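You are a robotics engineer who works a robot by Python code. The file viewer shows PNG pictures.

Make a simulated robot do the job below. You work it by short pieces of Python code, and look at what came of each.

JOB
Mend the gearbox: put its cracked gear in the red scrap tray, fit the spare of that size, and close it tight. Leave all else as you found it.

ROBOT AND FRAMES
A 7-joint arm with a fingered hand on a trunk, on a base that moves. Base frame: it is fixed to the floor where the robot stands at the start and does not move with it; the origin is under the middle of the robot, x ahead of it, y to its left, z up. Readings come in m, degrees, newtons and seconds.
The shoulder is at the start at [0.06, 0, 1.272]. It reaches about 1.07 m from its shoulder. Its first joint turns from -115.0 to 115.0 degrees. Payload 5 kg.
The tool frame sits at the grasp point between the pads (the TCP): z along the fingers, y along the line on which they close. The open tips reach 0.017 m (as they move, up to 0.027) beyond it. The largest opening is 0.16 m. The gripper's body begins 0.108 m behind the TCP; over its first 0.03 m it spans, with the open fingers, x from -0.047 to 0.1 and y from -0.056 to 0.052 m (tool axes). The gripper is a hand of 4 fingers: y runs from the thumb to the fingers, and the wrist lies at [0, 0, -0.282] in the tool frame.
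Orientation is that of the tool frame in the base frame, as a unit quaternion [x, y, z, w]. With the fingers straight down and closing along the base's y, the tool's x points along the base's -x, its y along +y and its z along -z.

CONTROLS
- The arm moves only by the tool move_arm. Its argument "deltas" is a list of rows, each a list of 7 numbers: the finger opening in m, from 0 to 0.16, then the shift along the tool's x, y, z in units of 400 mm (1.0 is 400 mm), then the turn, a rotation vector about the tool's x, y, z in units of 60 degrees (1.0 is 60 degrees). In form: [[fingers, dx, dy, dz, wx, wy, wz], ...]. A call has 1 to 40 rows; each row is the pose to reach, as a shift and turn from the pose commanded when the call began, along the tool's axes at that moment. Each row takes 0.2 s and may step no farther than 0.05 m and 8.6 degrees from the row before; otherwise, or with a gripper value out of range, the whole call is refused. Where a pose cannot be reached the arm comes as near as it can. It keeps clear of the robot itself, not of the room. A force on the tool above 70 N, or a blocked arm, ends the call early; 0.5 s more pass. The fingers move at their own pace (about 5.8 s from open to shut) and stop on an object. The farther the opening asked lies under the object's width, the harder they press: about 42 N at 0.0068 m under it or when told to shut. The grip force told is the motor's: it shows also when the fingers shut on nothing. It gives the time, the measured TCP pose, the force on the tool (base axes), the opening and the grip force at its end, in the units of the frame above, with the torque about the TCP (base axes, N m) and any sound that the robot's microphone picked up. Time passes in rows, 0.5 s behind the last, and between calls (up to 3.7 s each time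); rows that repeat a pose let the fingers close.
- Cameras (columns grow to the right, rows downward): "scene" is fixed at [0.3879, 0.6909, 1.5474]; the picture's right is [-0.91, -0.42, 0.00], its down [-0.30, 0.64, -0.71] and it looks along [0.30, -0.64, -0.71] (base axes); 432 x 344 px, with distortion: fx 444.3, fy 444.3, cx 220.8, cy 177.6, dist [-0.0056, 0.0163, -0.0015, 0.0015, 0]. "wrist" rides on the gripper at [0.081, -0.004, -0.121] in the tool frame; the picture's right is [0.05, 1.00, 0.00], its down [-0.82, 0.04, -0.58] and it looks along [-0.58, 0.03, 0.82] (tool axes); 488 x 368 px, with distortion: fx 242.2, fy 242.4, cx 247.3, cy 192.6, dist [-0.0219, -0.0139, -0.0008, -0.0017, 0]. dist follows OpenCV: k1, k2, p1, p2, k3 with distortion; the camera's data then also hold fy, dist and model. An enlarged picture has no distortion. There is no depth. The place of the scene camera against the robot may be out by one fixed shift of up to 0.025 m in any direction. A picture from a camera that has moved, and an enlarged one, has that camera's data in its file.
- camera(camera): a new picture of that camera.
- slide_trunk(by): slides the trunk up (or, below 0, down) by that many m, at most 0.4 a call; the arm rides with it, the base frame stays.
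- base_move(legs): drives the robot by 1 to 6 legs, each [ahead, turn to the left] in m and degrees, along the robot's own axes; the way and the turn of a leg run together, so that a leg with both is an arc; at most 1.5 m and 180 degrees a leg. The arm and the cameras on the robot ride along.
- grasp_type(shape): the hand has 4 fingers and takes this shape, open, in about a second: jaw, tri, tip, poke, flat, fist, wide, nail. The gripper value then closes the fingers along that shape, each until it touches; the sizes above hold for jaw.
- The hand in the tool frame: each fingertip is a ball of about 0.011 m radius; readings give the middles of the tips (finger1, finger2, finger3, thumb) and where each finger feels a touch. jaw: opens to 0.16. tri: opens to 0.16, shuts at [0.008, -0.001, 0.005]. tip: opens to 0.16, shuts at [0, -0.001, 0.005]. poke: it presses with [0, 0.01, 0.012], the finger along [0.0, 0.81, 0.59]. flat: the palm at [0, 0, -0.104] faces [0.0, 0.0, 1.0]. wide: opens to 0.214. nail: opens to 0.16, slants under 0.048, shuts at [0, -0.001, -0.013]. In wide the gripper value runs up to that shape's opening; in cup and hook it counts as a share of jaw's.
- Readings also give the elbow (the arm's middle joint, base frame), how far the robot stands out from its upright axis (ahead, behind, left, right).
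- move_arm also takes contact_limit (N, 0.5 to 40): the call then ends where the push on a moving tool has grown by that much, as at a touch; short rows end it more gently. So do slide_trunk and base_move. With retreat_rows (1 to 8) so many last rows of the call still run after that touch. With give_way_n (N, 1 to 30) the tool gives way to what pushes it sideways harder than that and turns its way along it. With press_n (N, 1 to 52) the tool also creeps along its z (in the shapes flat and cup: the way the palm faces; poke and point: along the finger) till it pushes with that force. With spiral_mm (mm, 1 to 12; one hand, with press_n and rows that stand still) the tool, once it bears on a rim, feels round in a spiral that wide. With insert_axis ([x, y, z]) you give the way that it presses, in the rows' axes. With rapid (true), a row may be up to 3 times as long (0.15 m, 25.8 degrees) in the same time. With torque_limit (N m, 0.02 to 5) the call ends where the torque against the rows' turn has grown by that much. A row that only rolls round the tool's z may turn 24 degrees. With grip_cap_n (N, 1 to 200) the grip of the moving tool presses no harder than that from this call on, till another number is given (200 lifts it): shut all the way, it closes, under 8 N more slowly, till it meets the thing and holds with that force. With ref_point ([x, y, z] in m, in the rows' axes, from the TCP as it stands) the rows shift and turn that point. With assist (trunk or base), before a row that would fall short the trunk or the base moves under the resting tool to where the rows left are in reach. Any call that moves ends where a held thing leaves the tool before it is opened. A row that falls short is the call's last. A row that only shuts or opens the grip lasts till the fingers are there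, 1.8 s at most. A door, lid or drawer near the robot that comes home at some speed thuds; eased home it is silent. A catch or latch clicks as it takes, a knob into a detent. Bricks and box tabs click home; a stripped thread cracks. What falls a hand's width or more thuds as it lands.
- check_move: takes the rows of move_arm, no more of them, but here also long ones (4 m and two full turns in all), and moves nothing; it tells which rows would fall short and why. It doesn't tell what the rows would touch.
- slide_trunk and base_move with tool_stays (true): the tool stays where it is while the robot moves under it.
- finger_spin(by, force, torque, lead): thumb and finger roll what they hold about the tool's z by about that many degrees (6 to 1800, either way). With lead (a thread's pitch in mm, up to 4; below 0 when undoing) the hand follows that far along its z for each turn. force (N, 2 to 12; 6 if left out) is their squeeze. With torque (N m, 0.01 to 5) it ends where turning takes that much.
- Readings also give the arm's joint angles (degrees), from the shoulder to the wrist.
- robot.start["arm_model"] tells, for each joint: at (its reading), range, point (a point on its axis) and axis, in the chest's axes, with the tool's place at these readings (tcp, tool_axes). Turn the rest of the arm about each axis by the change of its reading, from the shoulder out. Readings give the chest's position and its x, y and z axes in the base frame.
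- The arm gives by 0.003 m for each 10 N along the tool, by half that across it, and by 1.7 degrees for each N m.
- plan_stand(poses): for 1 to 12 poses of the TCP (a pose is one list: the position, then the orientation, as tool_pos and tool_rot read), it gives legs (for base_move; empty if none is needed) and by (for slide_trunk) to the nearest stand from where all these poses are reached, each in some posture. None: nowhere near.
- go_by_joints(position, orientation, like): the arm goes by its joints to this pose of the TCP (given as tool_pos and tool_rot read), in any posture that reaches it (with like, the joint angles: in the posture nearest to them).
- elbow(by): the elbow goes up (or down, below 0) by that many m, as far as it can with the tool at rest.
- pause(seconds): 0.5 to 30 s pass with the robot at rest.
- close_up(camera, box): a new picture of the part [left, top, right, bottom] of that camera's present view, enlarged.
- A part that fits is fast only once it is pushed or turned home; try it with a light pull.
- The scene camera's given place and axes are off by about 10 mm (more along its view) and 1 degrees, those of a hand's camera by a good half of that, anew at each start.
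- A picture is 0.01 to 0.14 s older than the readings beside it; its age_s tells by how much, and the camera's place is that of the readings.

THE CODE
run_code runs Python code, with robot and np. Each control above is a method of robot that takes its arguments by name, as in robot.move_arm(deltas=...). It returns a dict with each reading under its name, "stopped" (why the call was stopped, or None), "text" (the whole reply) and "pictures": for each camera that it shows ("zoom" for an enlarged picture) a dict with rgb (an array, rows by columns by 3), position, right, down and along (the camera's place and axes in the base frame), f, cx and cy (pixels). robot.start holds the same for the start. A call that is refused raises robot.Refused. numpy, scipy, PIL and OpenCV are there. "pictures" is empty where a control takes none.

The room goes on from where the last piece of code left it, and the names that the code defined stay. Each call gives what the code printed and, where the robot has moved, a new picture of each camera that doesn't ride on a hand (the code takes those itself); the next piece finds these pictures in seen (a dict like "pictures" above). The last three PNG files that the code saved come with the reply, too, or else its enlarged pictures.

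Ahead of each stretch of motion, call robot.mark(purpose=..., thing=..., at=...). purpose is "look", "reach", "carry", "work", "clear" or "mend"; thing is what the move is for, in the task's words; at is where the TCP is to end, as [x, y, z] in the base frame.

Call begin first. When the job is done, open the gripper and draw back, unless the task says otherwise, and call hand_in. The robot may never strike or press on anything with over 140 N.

Request:
begin()

```text
The code runs in /workdir/runs/start0.
time_s: 0.0
tool_pos: [0.543, -0.3684, 1.1167]
tool_rot: [0.0, 1.0, 0.0, 0.001]
force: [0.6, -0.4, 0.8]
ft_torque: [-0.01, 0.0, 0.03]
grip_width: 0.1599
finger_force: 0.2
shape: jaw
fingertips: [[0.0298, 0.0901, 0.0069], [0.0002, 0.0901, 0.0074], [-0.0301, 0.0902, 0.0069], [-0.0003, -0.0914, 0.0035]]
joint angles: [65.1, 40.8, 41.2, 86.9, -49.7, 74.5, -128.4]
elbow: [0.2009, -0.2397, 1.5444]
trunk travel left (down, up): [-0.881, 0.109]
robot x, y, heading: [0.0001, 0.0003, -0.0]
stands out: [0.609, 0.302, 0.345, 0.476]
chest position: [-0.0001, -0.0006, 1.272]
chest axes: [[1.0, 0.0, 0.0], [0.0, 1.0, 0.0001], [0.0, -0.0001, 1.0]]
at 0 s; pictures: scene
```

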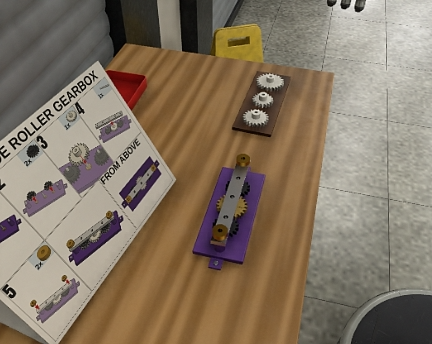

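```python
from PIL import Image
import json
print({k:(v if k!='pictures' else None) for k,v in robot.start.items()})
p=robot.start['pictures']['scene']
print({k:v for k,v in p.items() if k!='rgb'})
def save(p,name,scale=1):
    im=Image.fromarray(np.asarray(p['rgb']).astype(np.uint8))
    if scale!=1: im=im.resize((int(im.width*scale),int(im.height*scale)),Image.LANCZOS)
    im.save(name)
z1=robot.close_up(camera='scene',box=[0,55,180,344])
z2=robot.close_up(camera='scene',box=[170,140,300,280])
z3=robot.close_up(camera='scene',box=[215,60,315,145])
for i,z in enumerate([z1,z2,z3]):
    print({k:(v if k!='rgb' else v.shape) for k,v in z['pictures']['zoom'].items()})
    save(z['pictures']['zoom'],f'z{i}.png')
```

```text
{'stopped': None, 'text': 'time_s: 0.0\ntool_pos: [0.543, -0.3684, 1.1167]\ntool_rot: [0.0, 1.0, 0.0, 0.001]\nforce: [0.6, -0.4, 0.8]\nft_torque: [-0.01, 0.0, 0.03]\ngrip_width: 0.1599\nfinger_force: 0.2\nshape: jaw\nfingertips: [[0.0298, 0.0901, 0.0069], [0.0002, 0.0901, 0.0074], [-0.0301, 0.0902, 0.0069], [-0.0003, -0.0914, 0.0035]]\njoint angles: [65.1, 40.8, 41.2, 86.9, -49.7, 74.5, -128.4]\nelbow: [0.2009, -0.2397, 1.5444]\ntrunk travel left (down, up): [-0.881, 0.109]\nrobot x, y, heading: [0.0001, 0.0003, -0.0]\nstands out: [0.609, 0.302, 0.345, 0.476]\nchest position: [-0.0001, -0.0006, 1.272]\nchest axes: [[1.0, 0.0, 0.0], [0.0, 1.0, 0.0001], [0.0, -0.0001, 1.0]]', 'time_s': 0.0, 'tool_pos': [0.543, -0.3684, 1.1167], 'tool_rot': [0.0, 1.0, 0.0, 0.001], 'force': [0.6, -0.4, 0.8], 'ft_torque': [-0.01, 0.0, 0.03], 'grip_width': 0.1599, 'finger_force': 0.2, 'shape': 'jaw', 'fingertips': [[0.0298, 0.0901, 0.0069], [0.0002, 0.0901, 0.0074], [-0.0301, 0.0902, 0.0069], [-0.0003, -0.0914, 0.0035]], 'joint angles': [65.1, 40.8, 41.2, 86.9, -49.7, 74.5, -128.4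], 'elbow': [0.2009, -0.2397, 1.5444], 'trunk travel left (down, up)': [-0.881, 0.109], 'robot x, y, heading': [0.0001, 0.0003, -0.0], 'stands out': [0.609, 0.302, 0.345, 0.476], 'chest position': [-0.0001, -0.0006, 1.272], 'chest axes': [[1.0, 0.0, 0.0], [0.0, 1.0, 0.0001], [0.0, -0.0001, 1.0]], 'pictures': None, 'arm_model': {'at': [65.12, 40.84, 41.21, 86.93, -49.68, 74.49, -128.44], 'range': [[-112.0, 112.0], [-18.0, 155.0], [-147.0, 147.0], [2.0, 147.0], [-164.0, 164.0], [-164.0, 164.0], [-172.0, 172.0]], 'point': [[0.0599, 0.0001, -0.0999], [0.0599, 0.0001, 0.0001], [0.0919, -0.0687, 0.0879], [0.1995, -0.2388, 0.2734], [0.3156, -0.2958, 0.2476], [0.543, -0.3682, 0.1271], [0.543, -0.3682, 0.0571]], 'axis': [[0.0, -0.0001, -1.0], [0.9072, 0.4207, 0.0], [0.2751, -0.5931, 0.7567], [0.4728, 0.7687, 0.4307], [0.8507, -0.2707, -0.4506], [0.5386, 0.6779, -0.5003], [0.0001, -0.0003, -1.0]], 'slides': [False, False, False, False, False, False, False], 'tcp': [0.543, -0.3682, -0.1546], 'tool_axes': [[-1.0, 0.0004, -0.0001], [0.0004, 1.0, -0.0003], [0.0001, -0.0003, -1.0]]}}
{'position': array([0.3879, 0.6909, 1.5474]), 'right': array([-0.9053, -0.4247,  0.    ]), 'down': array([-0.3004,  0.6404, -0.7069]), 'along': array([ 0.3002, -0.6399, -0.7074]), 'f': 444.3, 'cx': 220.8, 'cy': 177.6, 'fy': 444.3, 'dist': array([-0.0056,  0.0163, -0.0015,  0.0015,  0.    ]), 'model': 'radial', 'age_s': 0.026}
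{'position': array([0.3879, 0.6909, 1.5474]), 'right': array([-0.9053, -0.4247,  0.    ]), 'down': array([-0.3004,  0.6404, -0.7069]), 'along': array([ 0.3002, -0.6399, -0.7074]), 'f': 526.3, 'cx': 266.6, 'cy': 145.1, 'age_s': 0.026, 'rgb': (343, 432, 3)}
{'position': array([0.3879, 0.6909, 1.5474]), 'right': array([-0.9053, -0.4247,  0.    ]), 'down': array([-0.3004,  0.6404, -0.7069]), 'along': array([ 0.3002, -0.6399, -0.7074]), 'f': 1087.8, 'cx': 181.3, 'cy': 91.9, 'age_s': 0.026, 'rgb': (343, 432, 3)}
{'position': array([0.3879, 0.6909, 1.5474]), 'right': array([-0.9053, -0.4247,  0.    ]), 'down': array([-0.3004,  0.6404, -0.7069]), 'along': array([ 0.3002, -0.6399, -0.7074]), 'f': 1793.2, 'cx': 37.9, 'cy': 474.2, 'age_s': 0.026, 'rgb': (343, 432, 3)}
at 0 s; pictures: z0.png, z1.png, z2.png
```

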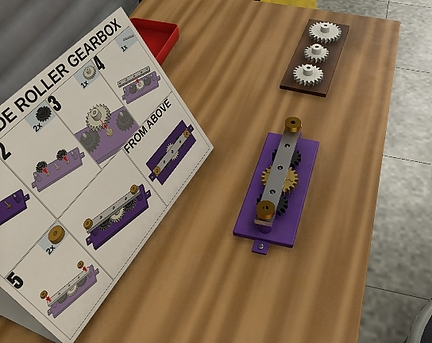

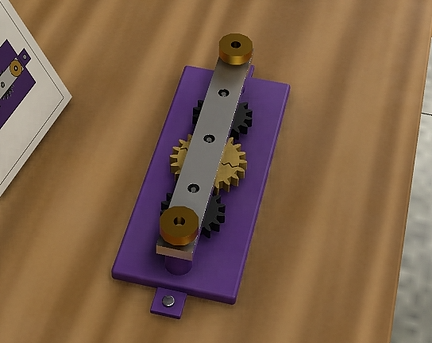

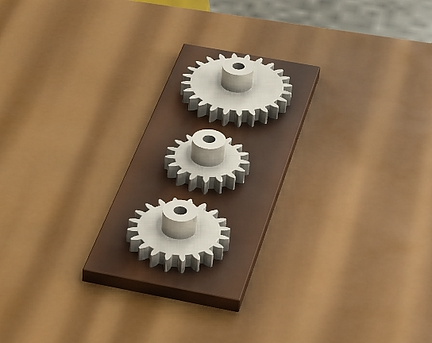

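```python
def zoom(box,name,cam='scene',scale=2):
    z=robot.close_up(camera=cam,box=box)['pictures']['zoom']
    save(z,name,scale)
    return z
za=zoom([0,100,100,250],'a.png')
zb=zoom([60,60,180,220],'b.png')
zc=zoom([0,200,130,344],'c.png')
```

```text
at 0 s; pictures: a.png, b.png, c.png
```

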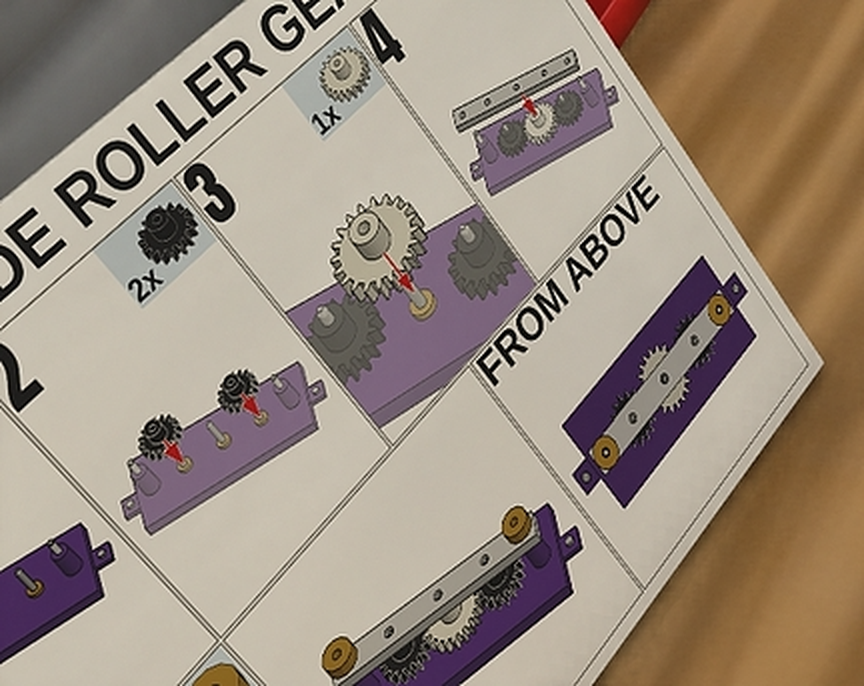

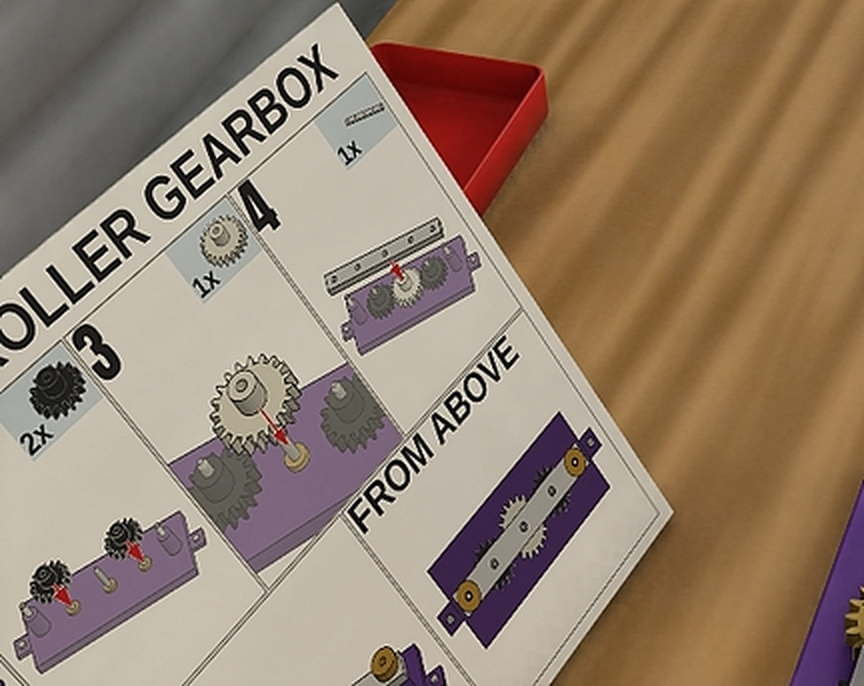

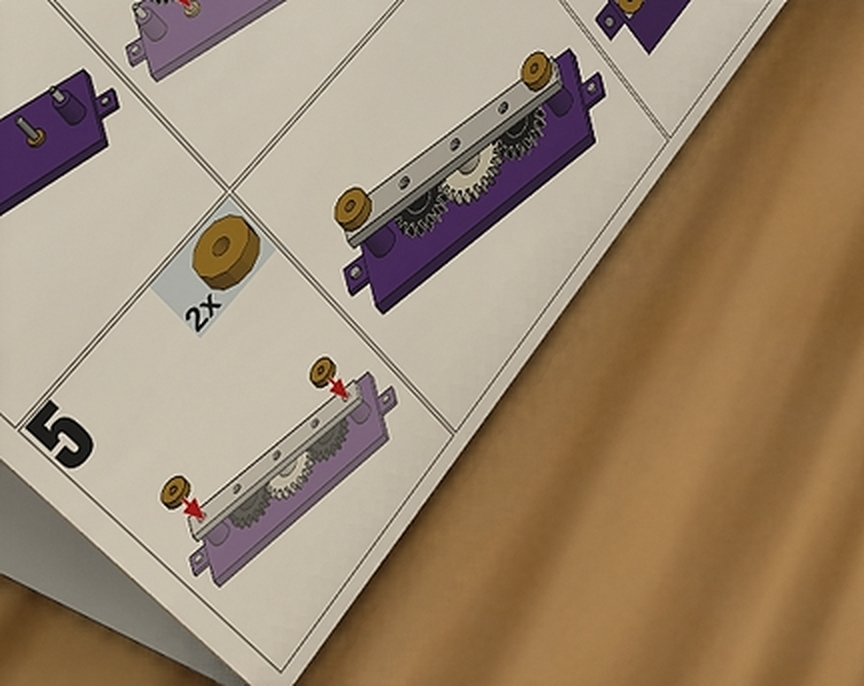

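```python
g1=zoom([196,145,268,202],'a.png')
g2=zoom([186,205,258,275],'b.png')
w0=robot.camera(camera='wrist')['pictures']['wrist']
print({k:v for k,v in w0.items() if k!='rgb'})
save(w0,'c.png',2)
```

```text
{'position': array([ 0.4626, -0.3736,  1.2382]), 'right': array([-5.070e-02,  9.987e-01, -2.000e-04]), 'down': array([0.8158, 0.0415, 0.5768]), 'along': array([ 0.5761,  0.029 , -0.8169]), 'f': 242.2, 'cx': 247.3, 'cy': 192.6, 'fy': 242.4, 'dist': array([-0.0219, -0.0139, -0.0008, -0.0017,  0.    ]), 'model': 'radial', 'age_s': 0.023}
at 0 s; pictures: a.png, b.png, c.png
```

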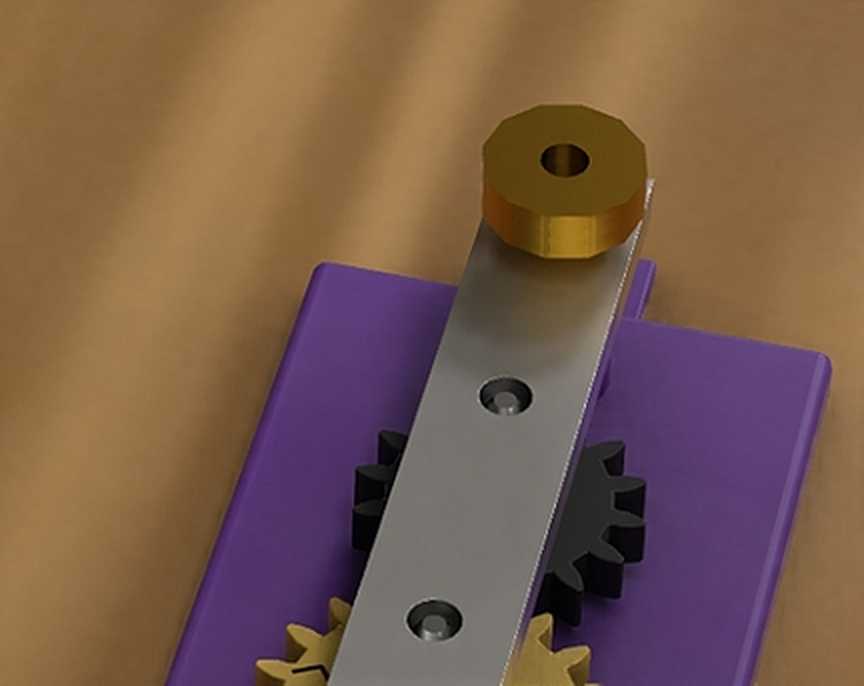

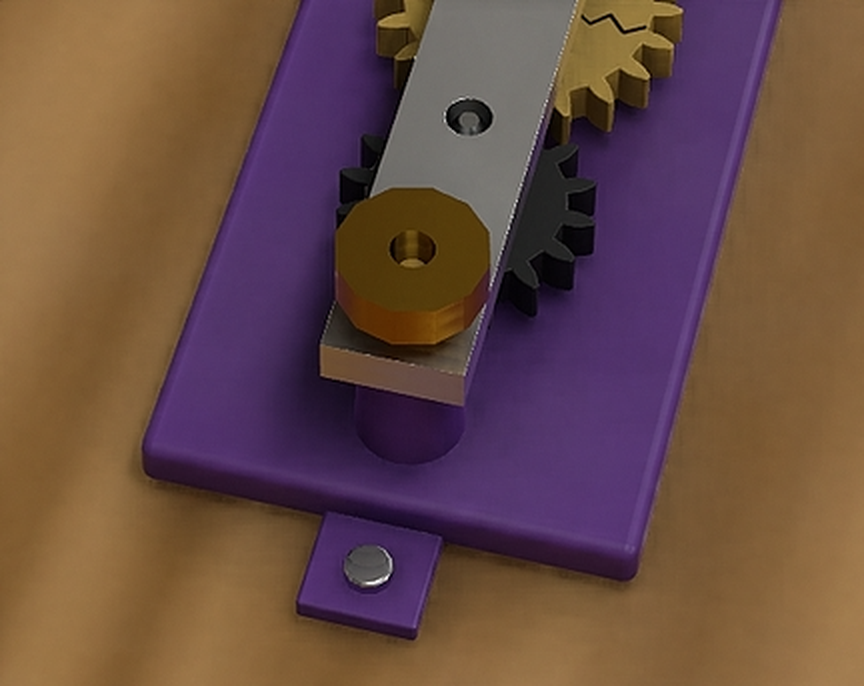

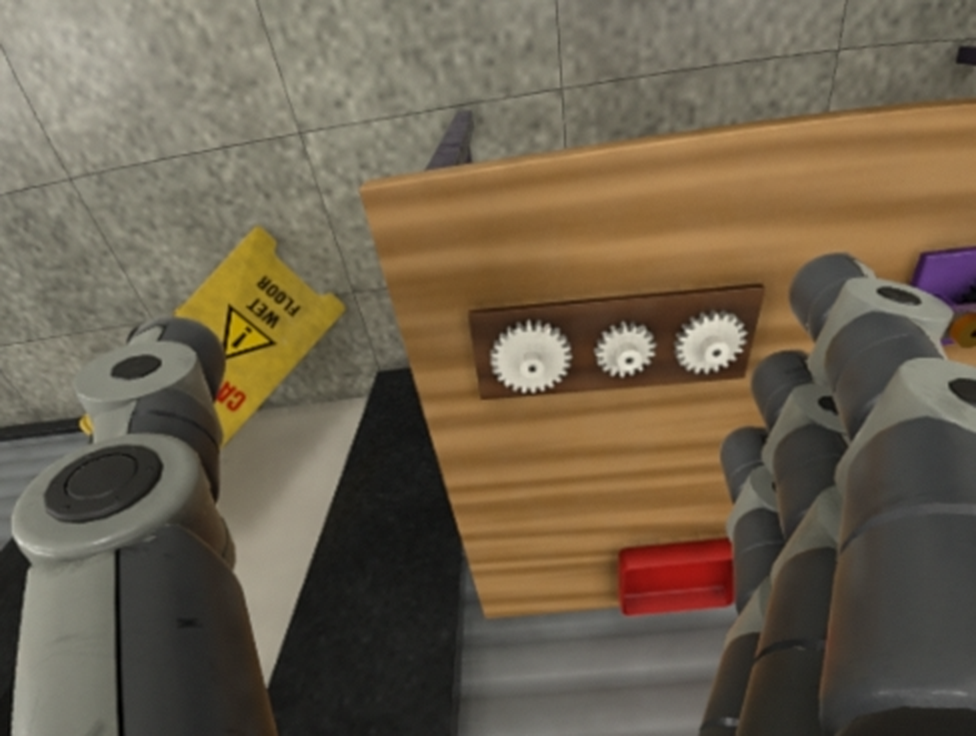

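```python
import cv2
from scipy.spatial.transform import Rotation as R
def ray(p,u,v):
    f=p['f']; fy=p.get('fy',f)
    if 'dist' in p and p['dist'] is not None:
        K=np.array([[f,0,p['cx']],[0,fy,p['cy']],[0,0,1]])
        xy=cv2.undistortPoints(np.array([[[u,v]]],float),K,np.array(p['dist'],float))[0,0]
    else: xy=[(u-p['cx'])/f,(v-p['cy'])/fy]
    d=np.array(p['right'])*xy[0]+np.array(p['down'])*xy[1]+np.array(p['along'])
    return np.array(p['position'],float),d/np.linalg.norm(d)
def onz(p,u,v,z):
    o,d=ray(p,u,v); return o+d*(z-o[2])/d[2]
def proj(p,X):
    X=np.atleast_2d(X)-np.array(p['position'])
    c=np.stack([X@p['right'],X@p['down'],X@p['along']],1)
    f=p['f']; fy=p.get('fy',f)
    K=np.array([[f,0,p['cx']],[0,fy,p['cy']],[0,0,1]])
    d=np.array(p['dist'],float) if 'dist' in p else np.zeros(5)
    return cv2.projectPoints(c,np.zeros(3),np.zeros(3),K,d)[0][:,0,:]
def tri(*rs):
    A=np.zeros((3,3));b=np.zeros(3)
    for o,d in rs:
        M=np.eye(3)-np.outer(d,d);A+=M;b+=M@o
    X=np.linalg.solve(A,b)
    return X,[float(np.linalg.norm(np.cross(X-o,d))) for o,d in rs]
def s2(u,v,s=2): return ((u+.5)/s-.5,(v+.5)/s-.5)
np.set_printoptions(precision=4,suppress=True)
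ws=zoom([228,125,392,220],'a.png',cam='wrist')
ss=zoom([226,66,304,140],'b.png')
gs=zoom([196,176,268,233],'c.png')
for z in (ws,ss,gs): print({k:(v if k!='rgb' else v.shape) for k,v in z.items()})
```

```text
{'position': array([ 0.4626, -0.3736,  1.2382]), 'right': array([-0.0507,  0.9987, -0.0002]), 'down': array([0.8158, 0.0415, 0.5768]), 'along': array([ 0.5761,  0.029 , -0.8169]), 'f': 711.0, 'cx': 56.6, 'cy': 245.8, 'age_s': 0.023, 'rgb': (372, 488, 3)}
{'position': array([0.3879, 0.6909, 1.5474]), 'right': array([-0.9053, -0.4247,  0.    ]), 'down': array([-0.3004,  0.6404, -0.7069]), 'along': array([ 0.3002, -0.6399, -0.7074]), 'f': 2062.3, 'cx': 11.2, 'cy': 517.3, 'age_s': 0.026, 'rgb': (343, 432, 3)}
{'position': array([0.3879, 0.6909, 1.5474]), 'right': array([-0.9053, -0.4247,  0.    ]), 'down': array([-0.3004,  0.6404, -0.7069]), 'along': array([ 0.3002, -0.6399, -0.7074]), 'f': 2665.6, 'cx': 148.9, 'cy': 9.8, 'age_s': 0.026, 'rgb': (343, 432, 3)}
at 0 s; pictures: a.png, b.png, c.png
```

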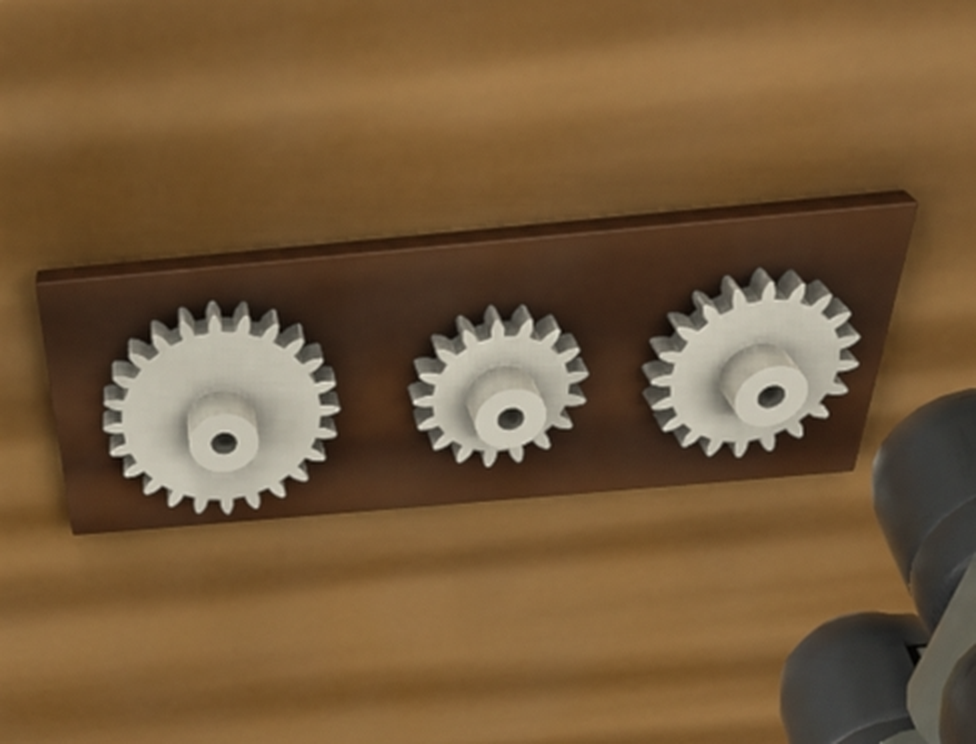

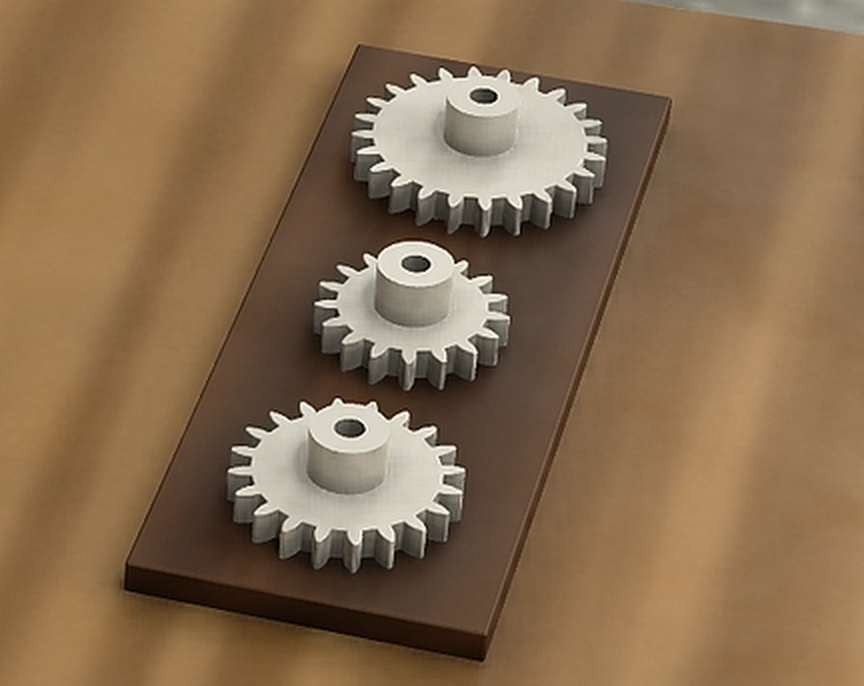

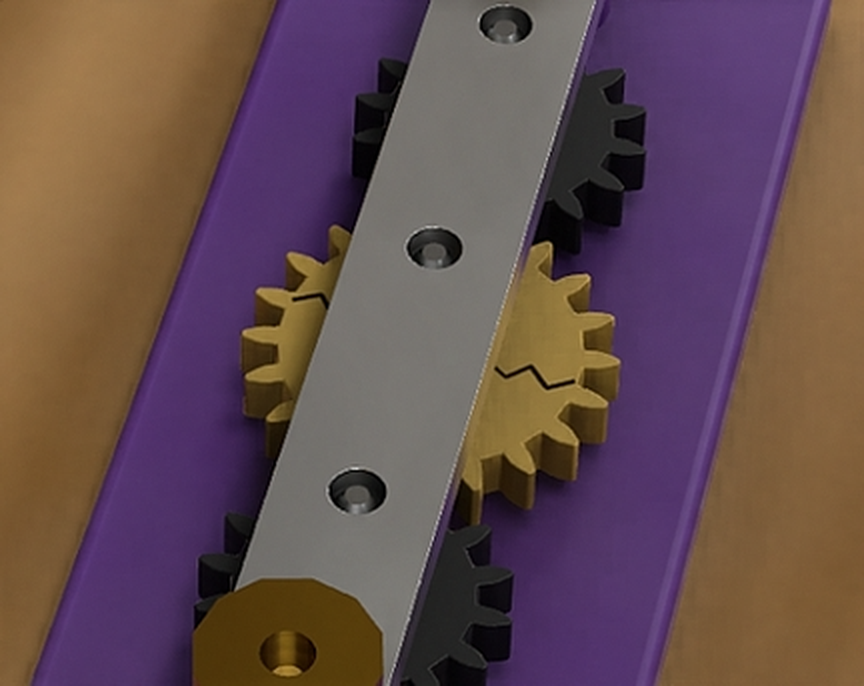

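```python
pairs={'L':((223.5,442.5),(483,95.5)),'S':((510.5,418.5),(416,263.5)),'M':((770.5,396),(349,428)),
'c1':((37,283),(671,98)),'c2':((73,534),(359,45)),'c3':((854,469),(126,565)),'c4':((917,203),(486,635))}
for k,(a,b) in pairs.items():
    print(k,*tri(ray(ws,*s2(*a)),ray(ss,*s2(*b))))
sc=robot.start['pictures']['scene']
print('table corner',tri(ray(w0,*s2(361,186)),ray(sc,334,72)))
print('table corner2',tri(ray(w0,*s2(486,617)),ray(sc,126,44)))
```

```text
L [ 0.7087 -0.3282  0.8743] [0.008136096818673262, 0.008136096818673406]
S [ 0.6959 -0.241   0.8732] [0.007896676397361992, 0.007896676397362025]
M [ 0.6847 -0.1633  0.8719] [0.007945515828455214, 0.007945515828455119]
c1 [ 0.6676 -0.3874  0.8518] [0.007473921418068562, 0.007473921418068597]
c2 [ 0.765  -0.3737  0.8505] [0.008700400195622392, 0.008700400195622434]
c3 [ 0.7267 -0.1118  0.847 ] [0.008593567687686288, 0.008593567687686548]
c4 [ 0.6299 -0.1275  0.8473] [0.00708794911001547, 0.007087949110015545]
table corner (array([ 0.5634, -0.472 ,  0.8484]), [0.007214472742448746, 0.007214472742448788])
table corner2 (array([ 1.2054, -0.3528,  0.8385]), [0.012571114692266053, 0.012571114692266296])
at 0 s; pictures: none, as the robot has not moved
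```

```python
zt=0.84
def P(p,u,v,z): return onz(p,*s2(u,v),z)
print('plate bottom corners',P(g2,144,476,zt),P(g2,636,580,zt))
for h in (0.008,0.01,0.012): print(h,'plate top corners',P(g2,143,447,zt+h),P(g2,638,550,zt+h),P(g1,318,262,zt+h),P(g1,832,354,zt+h))
print('screw',P(g2,368,565,zt+.006))
for h in (0.04,0.045,0.05,0.055,.06):
    print(h,'holes',P(gs,505,23,zt+h),P(gs,434,247,zt+h),P(gs,357,490,zt+h),'bar end',P(g2,321,345,zt+h),P(g2,465,376,zt+h))
for h in (0.05,0.055,0.06,0.065,.07):
    print(h,'nuts',P(g1,565,159,zt+h),P(g2,412,248,zt+h), np.linalg.norm(P(g2,335,248,zt+h)-P(g2,491,248,zt+h)))
for h in (.02,.025):
    print('gear',P(gs,242,334,zt+h),P(gs,620,361,zt+h),np.linalg.norm(P(gs,242,334,zt+h)-P(gs,620,361,zt+h)))
for a,b in (((352,135),(607,141)),((314,303),(510,320)),((228,470),(466,470))):
    print(np.linalg.norm(P(ss,*a,.858)-P(ss,*b,.858)))
print('tray',[P(w0,u,v,zt+.03) for u,v in ((619,566),(622,614),(730,560),(733,606))])
print('tray sc',[P(zb,u,v,zt+.03) for u,v in ((378,44),(541,66),(463,198))])
print('sheet',onz(sc,175,181,zt),onz(sc,42,344,zt))
```

```text
plate bottom corners [0.6497 0.2612 0.84  ] [0.5526 0.2424 0.84  ]
0.008 plate top corners [0.6501 0.2601 0.848 ] [0.5531 0.241  0.848 ] [0.6962 0.0249 0.848 ] [0.5988 0.0067 0.848 ]
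0.01 plate top corners [0.6493 0.2613 0.85  ] [0.5526 0.2423 0.85  ] [0.6953 0.0268 0.85  ] [0.5982 0.0086 0.85  ]
0.012 plate top corners [0.6486 0.2626 0.852 ] [0.5521 0.2436 0.852 ] [0.6944 0.0287 0.852 ] [0.5976 0.0106 0.852 ]
screw [0.599  0.2649 0.846 ]
0.04 holes [0.6377 0.0723 0.88  ] [0.6271 0.1267 0.88  ] [0.6166 0.1809 0.88  ] bar end [0.6184 0.2445 0.88  ] [0.5905 0.2395 0.88  ]
0.045 holes [0.6358 0.0769 0.885 ] [0.6254 0.1309 0.885 ] [0.6149 0.1848 0.885 ] bar end [0.6166 0.2479 0.885 ] [0.589  0.2429 0.885 ]
0.05 holes [0.634  0.0816 0.89  ] [0.6236 0.1351 0.89  ] [0.6132 0.1886 0.89  ] bar end [0.6149 0.2512 0.89  ] [0.5875 0.2462 0.89  ]
0.055 holes [0.6321 0.0862 0.895 ] [0.6218 0.1394 0.895 ] [0.6115 0.1924 0.895 ] bar end [0.6132 0.2545 0.895 ] [0.586  0.2496 0.895 ]
0.06 holes [0.6302 0.0909 0.9   ] [0.62   0.1436 0.9   ] [0.6097 0.1962 0.9   ] bar end [0.6115 0.2579 0.9   ] [0.5844 0.253  0.9   ]
0.05 nuts [0.6484 0.0211 0.89  ] [0.6093 0.2232 0.89  ] 0.02983682096308749
0.055 nuts [0.6464 0.0262 0.895 ] [0.6076 0.2267 0.895 ] 0.029609890472038804
0.06 nuts [0.6445 0.0313 0.9   ] [0.6059 0.2303 0.9   ] 0.02938295998099006
0.065 nuts [0.6425 0.0364 0.905 ] [0.6042 0.2338 0.905 ] 0.029156029489941348
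0.07 nuts [0.6405 0.0415 0.91  ] [0.6025 0.2374 0.91  ] 0.028929098998892604
gear [0.6559 0.1424 0.86  ] [0.5947 0.1204 0.86  ] 0.06509822896739012
gear [0.654  0.1464 0.865 ] [0.5931 0.1246 0.865 ] 0.06462471842791237
0.076794351967096
0.05622042140530118
0.06515264153976148
tray [array([ 0.9948, -0.1885,  0.87  ]), array([ 1.1077, -0.161 ,  0.87  ]), array([ 0.9774, -0.0489,  0.87  ]), array([ 1.083 , -0.0076,  0.87  ])]
tray sc [array([ 1.1508, -0.1751,  0.87  ]), array([ 1.0387, -0.1981,  0.87  ]), array([ 1.0035, -0.0542,  0.87  ])]
sheet [0.7762 0.1042 0.84  ] [0.7898 0.5254 0.84  ]
at 0 s; pictures: none, as the robot has not moved
```

```python
import time
def mosaic(cam,box,S=4):
    """undistorted picture of the box at S times, stitched from close-ups"""
    base=robot.camera(camera=cam)['pictures'][cam]
    H,W=base['rgb'].shape[:2]
    l,t,r,b=box
    f=base['f']*S; cx=(base['cx']-l)*S; cy=(base['cy']-t)*S
    ow,oh=int((r-l)*S),int((b-t)*S)
    out=np.zeros((oh,ow,3),np.float32); wt=np.zeros((oh,ow),np.float32)
    tw,th=W/S,H/S
    nx=max(1,int(np.ceil((r-l-tw)/(tw*.85)))+1); ny=max(1,int(np.ceil((b-t-th)/(th*.85)))+1)
    for x in (np.linspace(l,r-tw,nx) if nx>1 else [(l+r-tw)/2]):
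        for y in (np.linspace(t,b-th,ny) if ny>1 else [(t+b-th)/2]):
            x0=int(round(min(max(x,0),W-tw))); y0=int(round(min(max(y,0),H-th)))
            z=robot.close_up(camera=cam,box=[x0,y0,min(W,int(x0+tw)),min(H,int(y0+th))])['pictures']['zoom']
            k=f/z['f']
            M=np.array([[k,0,cx-k*z['cx']],[0,k,cy-k*z['cy']]])
            h,w=z['rgb'].shape[:2]
            m=np.minimum.outer(np.minimum(np.arange(h),np.arange(h)[::-1]),np.minimum(np.arange(w),np.arange(w)[::-1])).astype(np.float32)
            m=np.clip(m-1,0,20)
            mm=cv2.warpAffine(m,M,(ow,oh))
            out+=cv2.warpAffine(z['rgb'].astype(np.float32),M,(ow,oh),flags=cv2.INTER_CUBIC)*mm[...,None]; wt+=mm
    out=np.clip(out/np.maximum(wt,1e-6)[...,None],0,255).astype(np.uint8)
    return dict(rgb=out,position=base['position'],right=base['right'],down=base['down'],along=base['along'],f=f,cx=cx,cy=cy,cam=cam,
                tp=np.array(last['tool_pos']),tq=np.array(last['tool_rot']),tips=np.array(last['fingertips']))
last=robot.start
t0=time.time()
W0=mosaic('wrist',[0,60,488,320],4)
S0=mosaic('scene',[180,60,310,280],6)
print(time.time()-t0)
save(W0,'a.png');save(S0,'b.png')
def Rdown(yaw): return R.from_euler('z',yaw,degrees=True)*R.from_quat([0,1,0,0])
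def rows_for(poses,p0,R0):
    out=[]
    for g,p,Rr in poses:
        d=R0.inv().apply(np.array(p)-p0)/0.4
        w=(R0.inv()*Rr).as_rotvec(degrees=True)/60
        out.append([float(g),*map(float,d),*map(float,w)])
    return out
p0=np.array(last['tool_pos']);R0=R.from_quat(last['tool_rot'])
print(robot.check_move(deltas=rows_for([(0.05,[.64,.03,1.0],Rdown(-79)),(0.05,[.64,.03,.9],Rdown(-79)),(0.05,[.6,.23,.9],Rdown(-79)),(0.05,[.52,.2,.85],Rdown(-79)),(0.05,[.68,-.16,.87],Rdown(-79)),(0.05,[1.03,-.11,.89],Rdown(-79))],p0,R0))['text'])
```

```text
9.19643783569336
would fall short: row 6 (row 6: the arm is stretched; short by 0.207 m and 0.0 degrees; no clear posture reaches the last pose from here; it does with the base 0.3 m ahead and 0.0 to the left; with assist the robot looks for a place from which the rows are in reach)
fingertips at the last pose, as now bent (base frame): [[1.112, -0.064, 0.883], [1.118, -0.093, 0.883], [1.124, -0.122, 0.883], [0.939, -0.128, 0.886]]
at 0 s; pictures: scene, a.png, b.png
```

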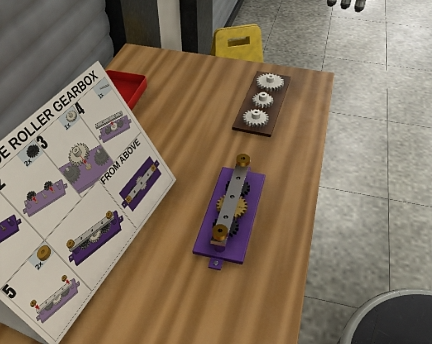

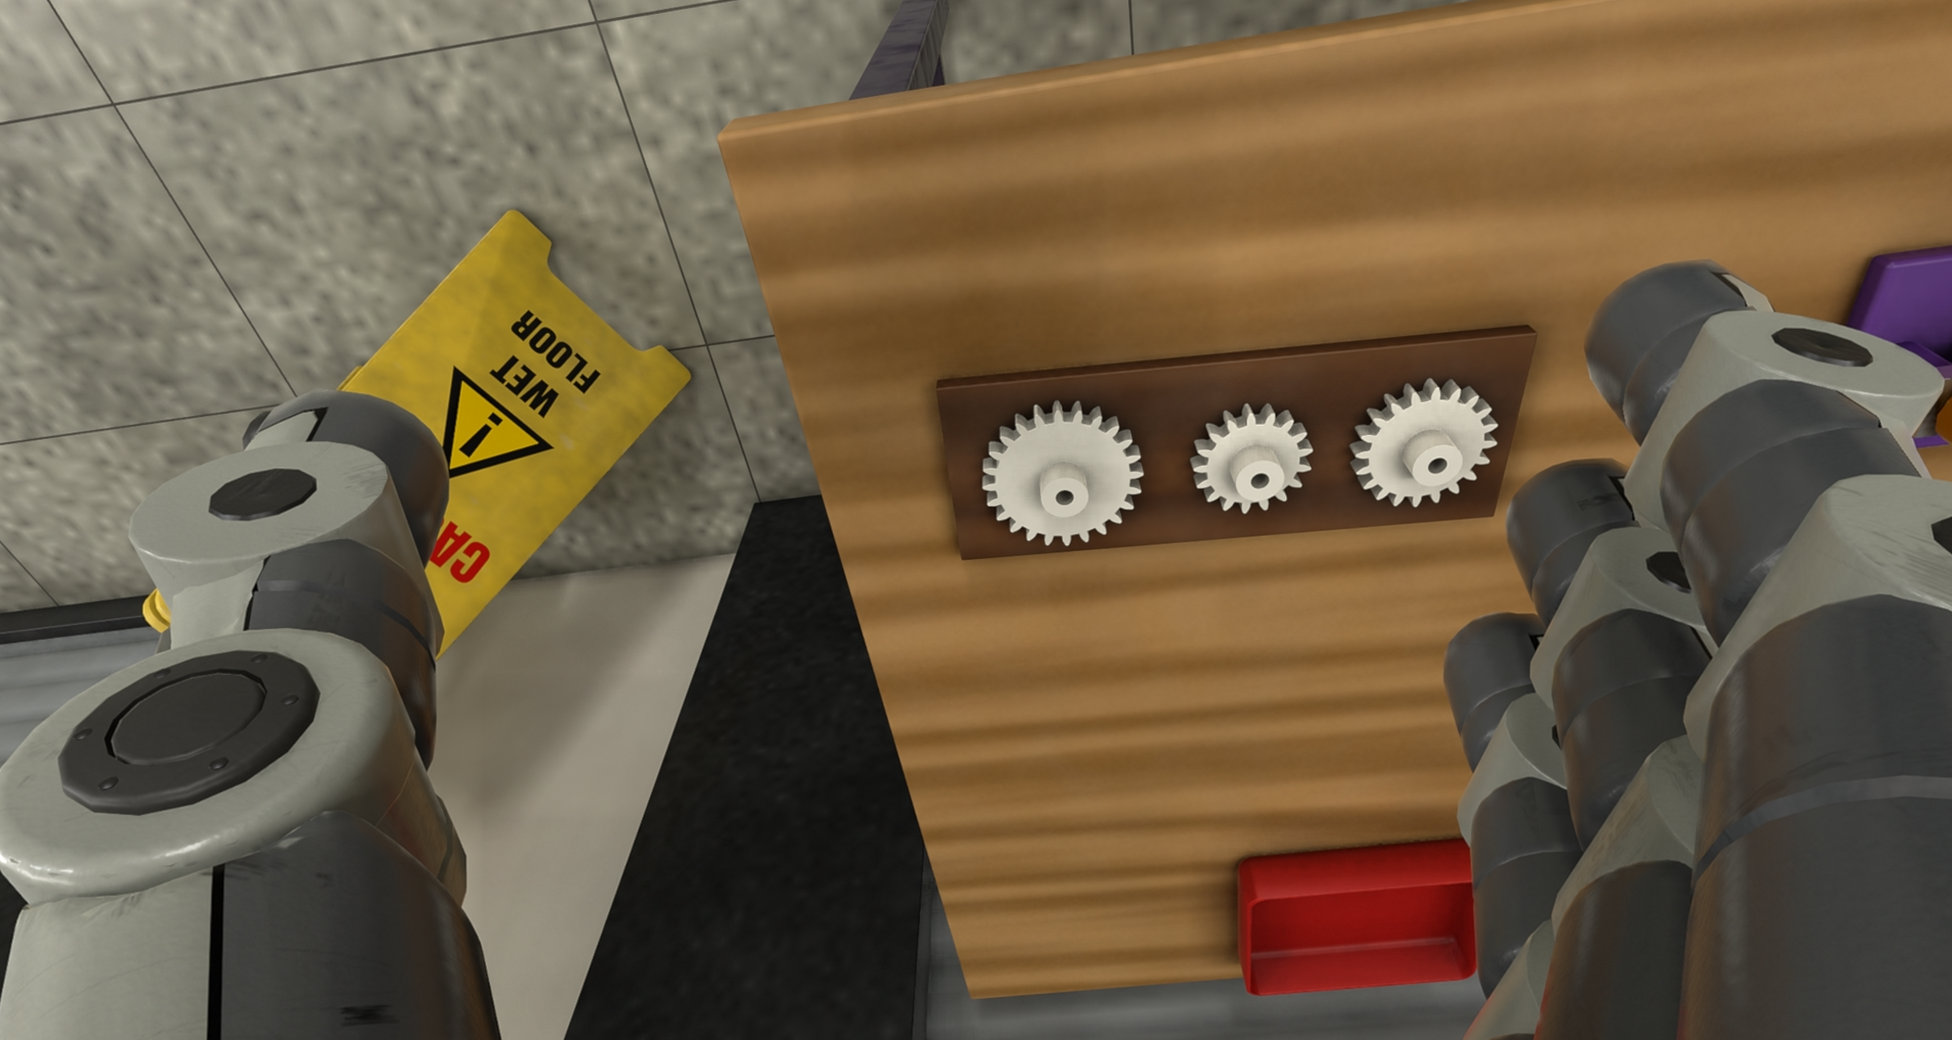

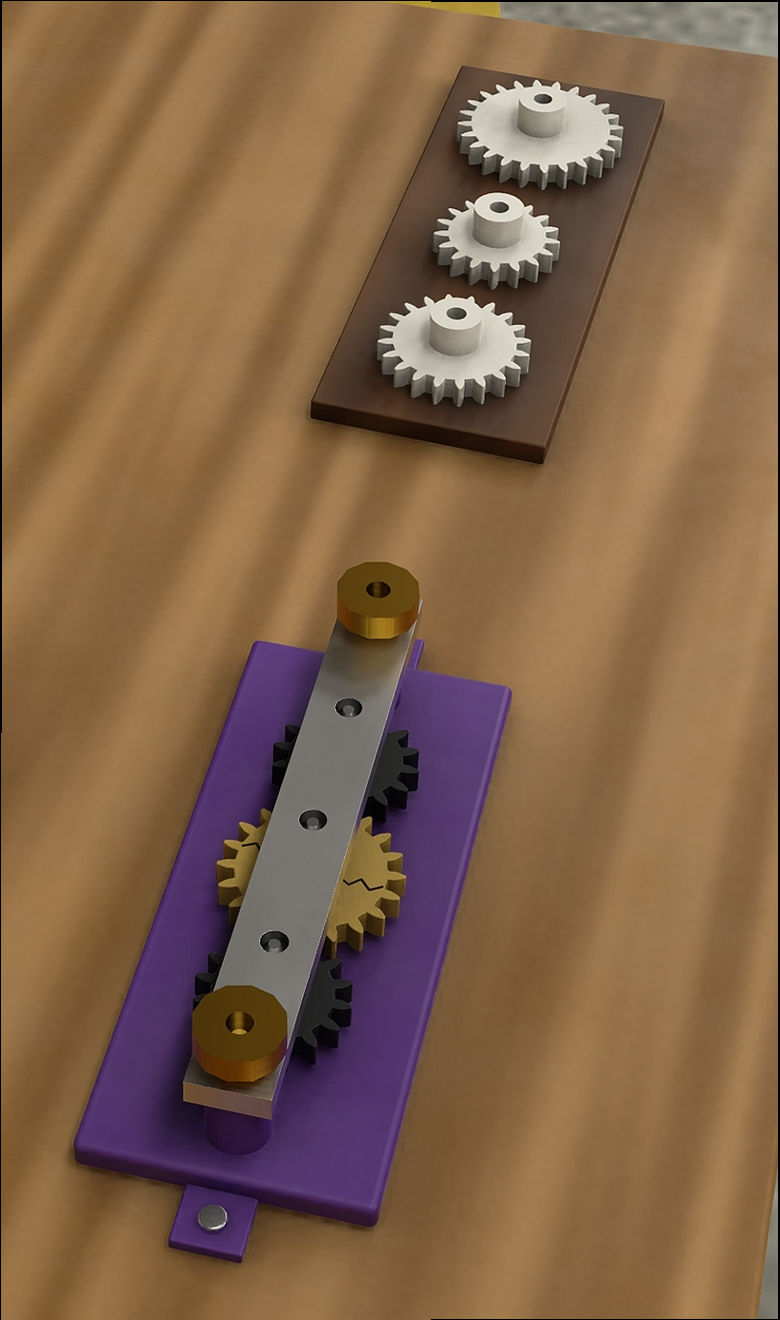

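```python
print([onz(W0,u,v,.872) for u,v in ((1250,903),(1253,995),(1478,978),(1490,885))], onz(W0,1238,858,.838))
def tilt(a,yaw=-79): return R.from_rotvec([0,-a,0],degrees=True)*Rdown(yaw)
for sh in (0.12,0.15,0.18):
    for a in (10,15,20,25):
        t=robot.check_move(deltas=rows_for([(0.05,[.64-sh,.03,1.0],Rdown(-79)),(0.05,[.64-sh,.03,.9],Rdown(-79)),(0.05,[.6-sh,.23,.9],Rdown(-79)),(0.05,[.52-sh,.12,.85],Rdown(-79)),(0.05,[.68-sh,-.16,.87],Rdown(-79)),(0.05,[1.04-sh,-.10,.88],tilt(a))],p0,R0))['text']
        print(sh,a,t.split('\n')[0][:200])
q=Rdown(-79).as_quat().tolist()
print(robot.plan_stand(poses=[[.64,.03,.9]+q,[.6,.23,.9]+q,[.68,-.16,.87]+q,[1.04,-.1,.88]+tilt(15).as_quat().tolist()]))
```

```text
[array([ 1.0018, -0.1805,  0.872 ]), array([ 1.1088, -0.1562,  0.872 ]), array([ 1.0795, -0.0064,  0.872 ]), array([ 0.9754, -0.0349,  0.872 ])] [ 1.0025 -0.1809  0.838 ]
0.12 10 would fall short: row 6 (row 6: the arm is stretched; short by 0.049 m and 1.0 degrees; no clear posture reaches the last pose from here; it does with the base 0.1 m ahead and 0.0 to the left; it does
0.12 15 would fall short: row 6 (row 6: the arm is stretched; short by 0.022 m and 1.0 degrees; no clear posture reaches the last pose from here; it does with the base 0.1 m ahead and 0.0 to the left; it does
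0.12 20 every row is in reach
0.12 25 every row is in reach
0.15 10 would fall short: row 6 (row 6: the arm is stretched; short by 0.012 m and 0.0 degrees; no clear posture reaches the last pose from here; it does with the base 0.1 m ahead and 0.0 to the left; it does
0.15 15 every row is in reach
0.15 20 every row is in reach
0.15 25 every row is in reach
0.18 10 every row is in reach
0.18 15 every row is in reach
0.18 20 every row is in reach
0.18 25 every row is in reach
{'stopped': None, 'text': 'legs: [[0.0, -14.0], [0.3092, 0.0], [0.0, 14.0]]\nby: 0.0', 'legs': [[0.0, -14.0], [0.3092, 0.0], [0.0, 14.0]], 'by': 0.0, 'pictures': {}}
at 0 s; pictures: scene
```

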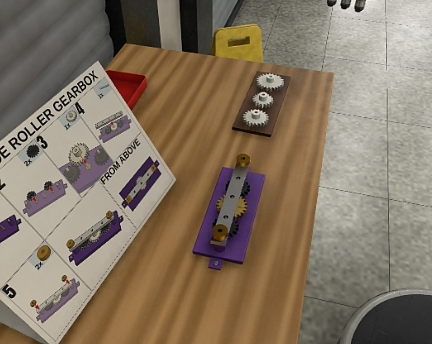

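```python
from scipy.spatial.transform import Slerp
from scipy.interpolate import CubicSpline, PchipInterpolator
cmd={}
def sync(r):
    global last
    last=r
    cmd['p']=np.array(r['tool_pos']);cmd['R']=R.from_quat(r['tool_rot'])
def brief(r):
    skip=('elbow','trunk travel','stands out','chest','robot x')
    print('\n'.join(l for l in r['text'].split('\n') if not l.startswith(skip)))
    Rr=R.from_quat(r['tool_rot']); e=(Rr*R.from_quat([0,1,0,0]).inv()).as_euler('zyx',degrees=True)
    print('yaw,tilts',e,'stopped:',r['stopped']);print('--')
def path_rows(way,Rt,g,step=0.04,astep=7.5,blend=0.04,hold=0,rspan=(0,1),nmin=2):
    """way: positions; corners are rounded; eased at both ends"""
    pts=[cmd['p']]+[np.array(w,float) for w in way]
    dense=[pts[0]]
    for i in range(1,len(pts)-1):
        a,b,c=pts[i-1],pts[i],pts[i+1]
        la,lc=np.linalg.norm(a-b),np.linalg.norm(c-b)
        s=b+(a-b)/la*min(blend,la*.5); e=b+(c-b)/lc*min(blend,lc*.5)
        for t in np.linspace(0,1,12): dense.append((1-t)**2*s+2*t*(1-t)*b+t*t*e)
    dense.append(pts[-1]); dense=np.array(dense)
    s=np.r_[0,np.cumsum(np.linalg.norm(np.diff(dense,axis=0),axis=1)+1e-9)]
    L=s[-1]; R0=cmd['R']; Rt=R0 if Rt is None else Rt
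    rv=(R0.inv()*Rt).as_rotvec(degrees=True)
    for n in range(nmin,41):
        v=np.minimum(1,np.minimum(np.arange(1,n+1),np.arange(n,0,-1))/3.0); u=np.cumsum(v)/v.sum()
        ur=np.clip((u-rspan[0])/(rspan[1]-rspan[0]),0,1)
        if np.diff(np.r_[0,u]).max()*L<=step and np.diff(np.r_[0,ur]).max()*np.linalg.norm(rv)<=astep: break
    poses=[(g(x) if callable(g) else g,np.array([np.interp(x*L,s,dense[:,k]) for k in range(3)]),R0*R.from_rotvec(rv*y,degrees=True)) for x,y in zip(u,ur)]
    poses+=[poses[-1]]*hold
    return rows_for(poses,cmd['p'],R0),pts[-1],Rt
def go(way,Rt,g,step=0.04,astep=7.5,blend=0.04,hold=0,rspan=(0,1),nmin=2,quiet=False,**kw):
    global last
    rows,pe,Re=path_rows(way,Rt,g,step,astep,blend,hold,rspan,nmin)
    r=robot.move_arm(deltas=rows,**kw)
    last=r
    if r['stopped'] or 'press_n' in kw or 'give_way_n' in kw: sync(r)
    else: cmd['p']=pe;cmd['R']=Re
    if not quiet: print(len(rows),'rows; aim',pe);brief(r)
    return r
robot.mark(purpose='reach',thing='first thumb nut of the gearbox',at=[0.64,0.03,0.9])
r=robot.base_move(legs=[[0.15,0]]);sync(r);print(r['text'])
r=robot.grasp_type(shape='tip');sync(r);brief(r)
r=go([[0.645,-0.02,1.02]],Rdown(-60),0.09)
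W1=mosaic('wrist',[0,0,488,368],4)
save(W1,'a.png')
```

```text
time_s: 2.0
tool_pos: [0.6904, -0.3676, 1.118]
tool_rot: [0.0, 1.0, 0.0, 0.001]
force: [0.6, 1.0, -0.3]
ft_torque: [-0.03, 0.0, 0.01]
grip_width: 0.1599
finger_force: 0.0
shape: jaw
fingertips: [[0.0298, 0.0901, 0.0069], [0.0002, 0.0901, 0.0074], [-0.0301, 0.0902, 0.0069], [-0.0003, -0.0914, 0.0035]]
joint angles: [65.1, 40.8, 41.2, 86.9, -49.7, 74.5, -128.4]
elbow: [0.3463, -0.2377, 1.5461]
trunk travel left (down, up): [-0.881, 0.109]
robot x, y, heading: [0.1459, 0.0003, 0.1]
stands out: [0.609, 0.302, 0.345, 0.477]
chest position: [0.1476, 0.0005, 1.2731]
chest axes: [[1.0, 0.0012, -0.0003], [-0.0012, 1.0, 0.0001], [0.0003, -0.0001, 1.0]]
time_s: 2.9
tool_pos: [0.6901, -0.3676, 1.1182]
tool_rot: [0.0, 1.0, 0.0, 0.001]
force: [0.5, 0.7, -0.2]
ft_torque: [0.02, -0.02, -0.02]
grip_width: 0.1599
finger_force: 0.0
shape: tip
fingertips: [[0.0296, 0.1207, -0.0121], [0.0002, 0.0901, 0.0074], [-0.0305, 0.1209, -0.011], [0.0006, -0.0925, 0.004]]
joint angles: [65.1, 40.8, 41.2, 86.9, -49.7, 74.5, -128.5]
yaw,tilts [ 0.     -0.1146 -0.    ] stopped: None
--
12 rows; aim [ 0.645 -0.02   1.02 ]
time_s: 5.7
tool_pos: [0.6444, -0.021, 1.0203]
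tool_rot: [0.503, 0.865, -0.003, 0.0]
force: [0.5, -0.1, -0.4]
ft_torque: [0.05, -0.02, 0.0]
grip_width: 0.0888
finger_force: 0.0
shape: tip
fingertips: [[0.0303, 0.1232, -0.0124], [-0.0005, 0.0553, 0.0057], [-0.031, 0.1236, -0.0133], [0.0001, -0.0576, 0.0045]]
joint angles: [32.7, 27.7, 34.2, 123.5, -37.6, 42.0, -20.0]
joints allow a turn about the tool's z of: [320.0, -170.0]
yaw,tilts [-60.3558   0.1727  -0.297 ] stopped: None
--
at 6 s; pictures: scene, a.png
```

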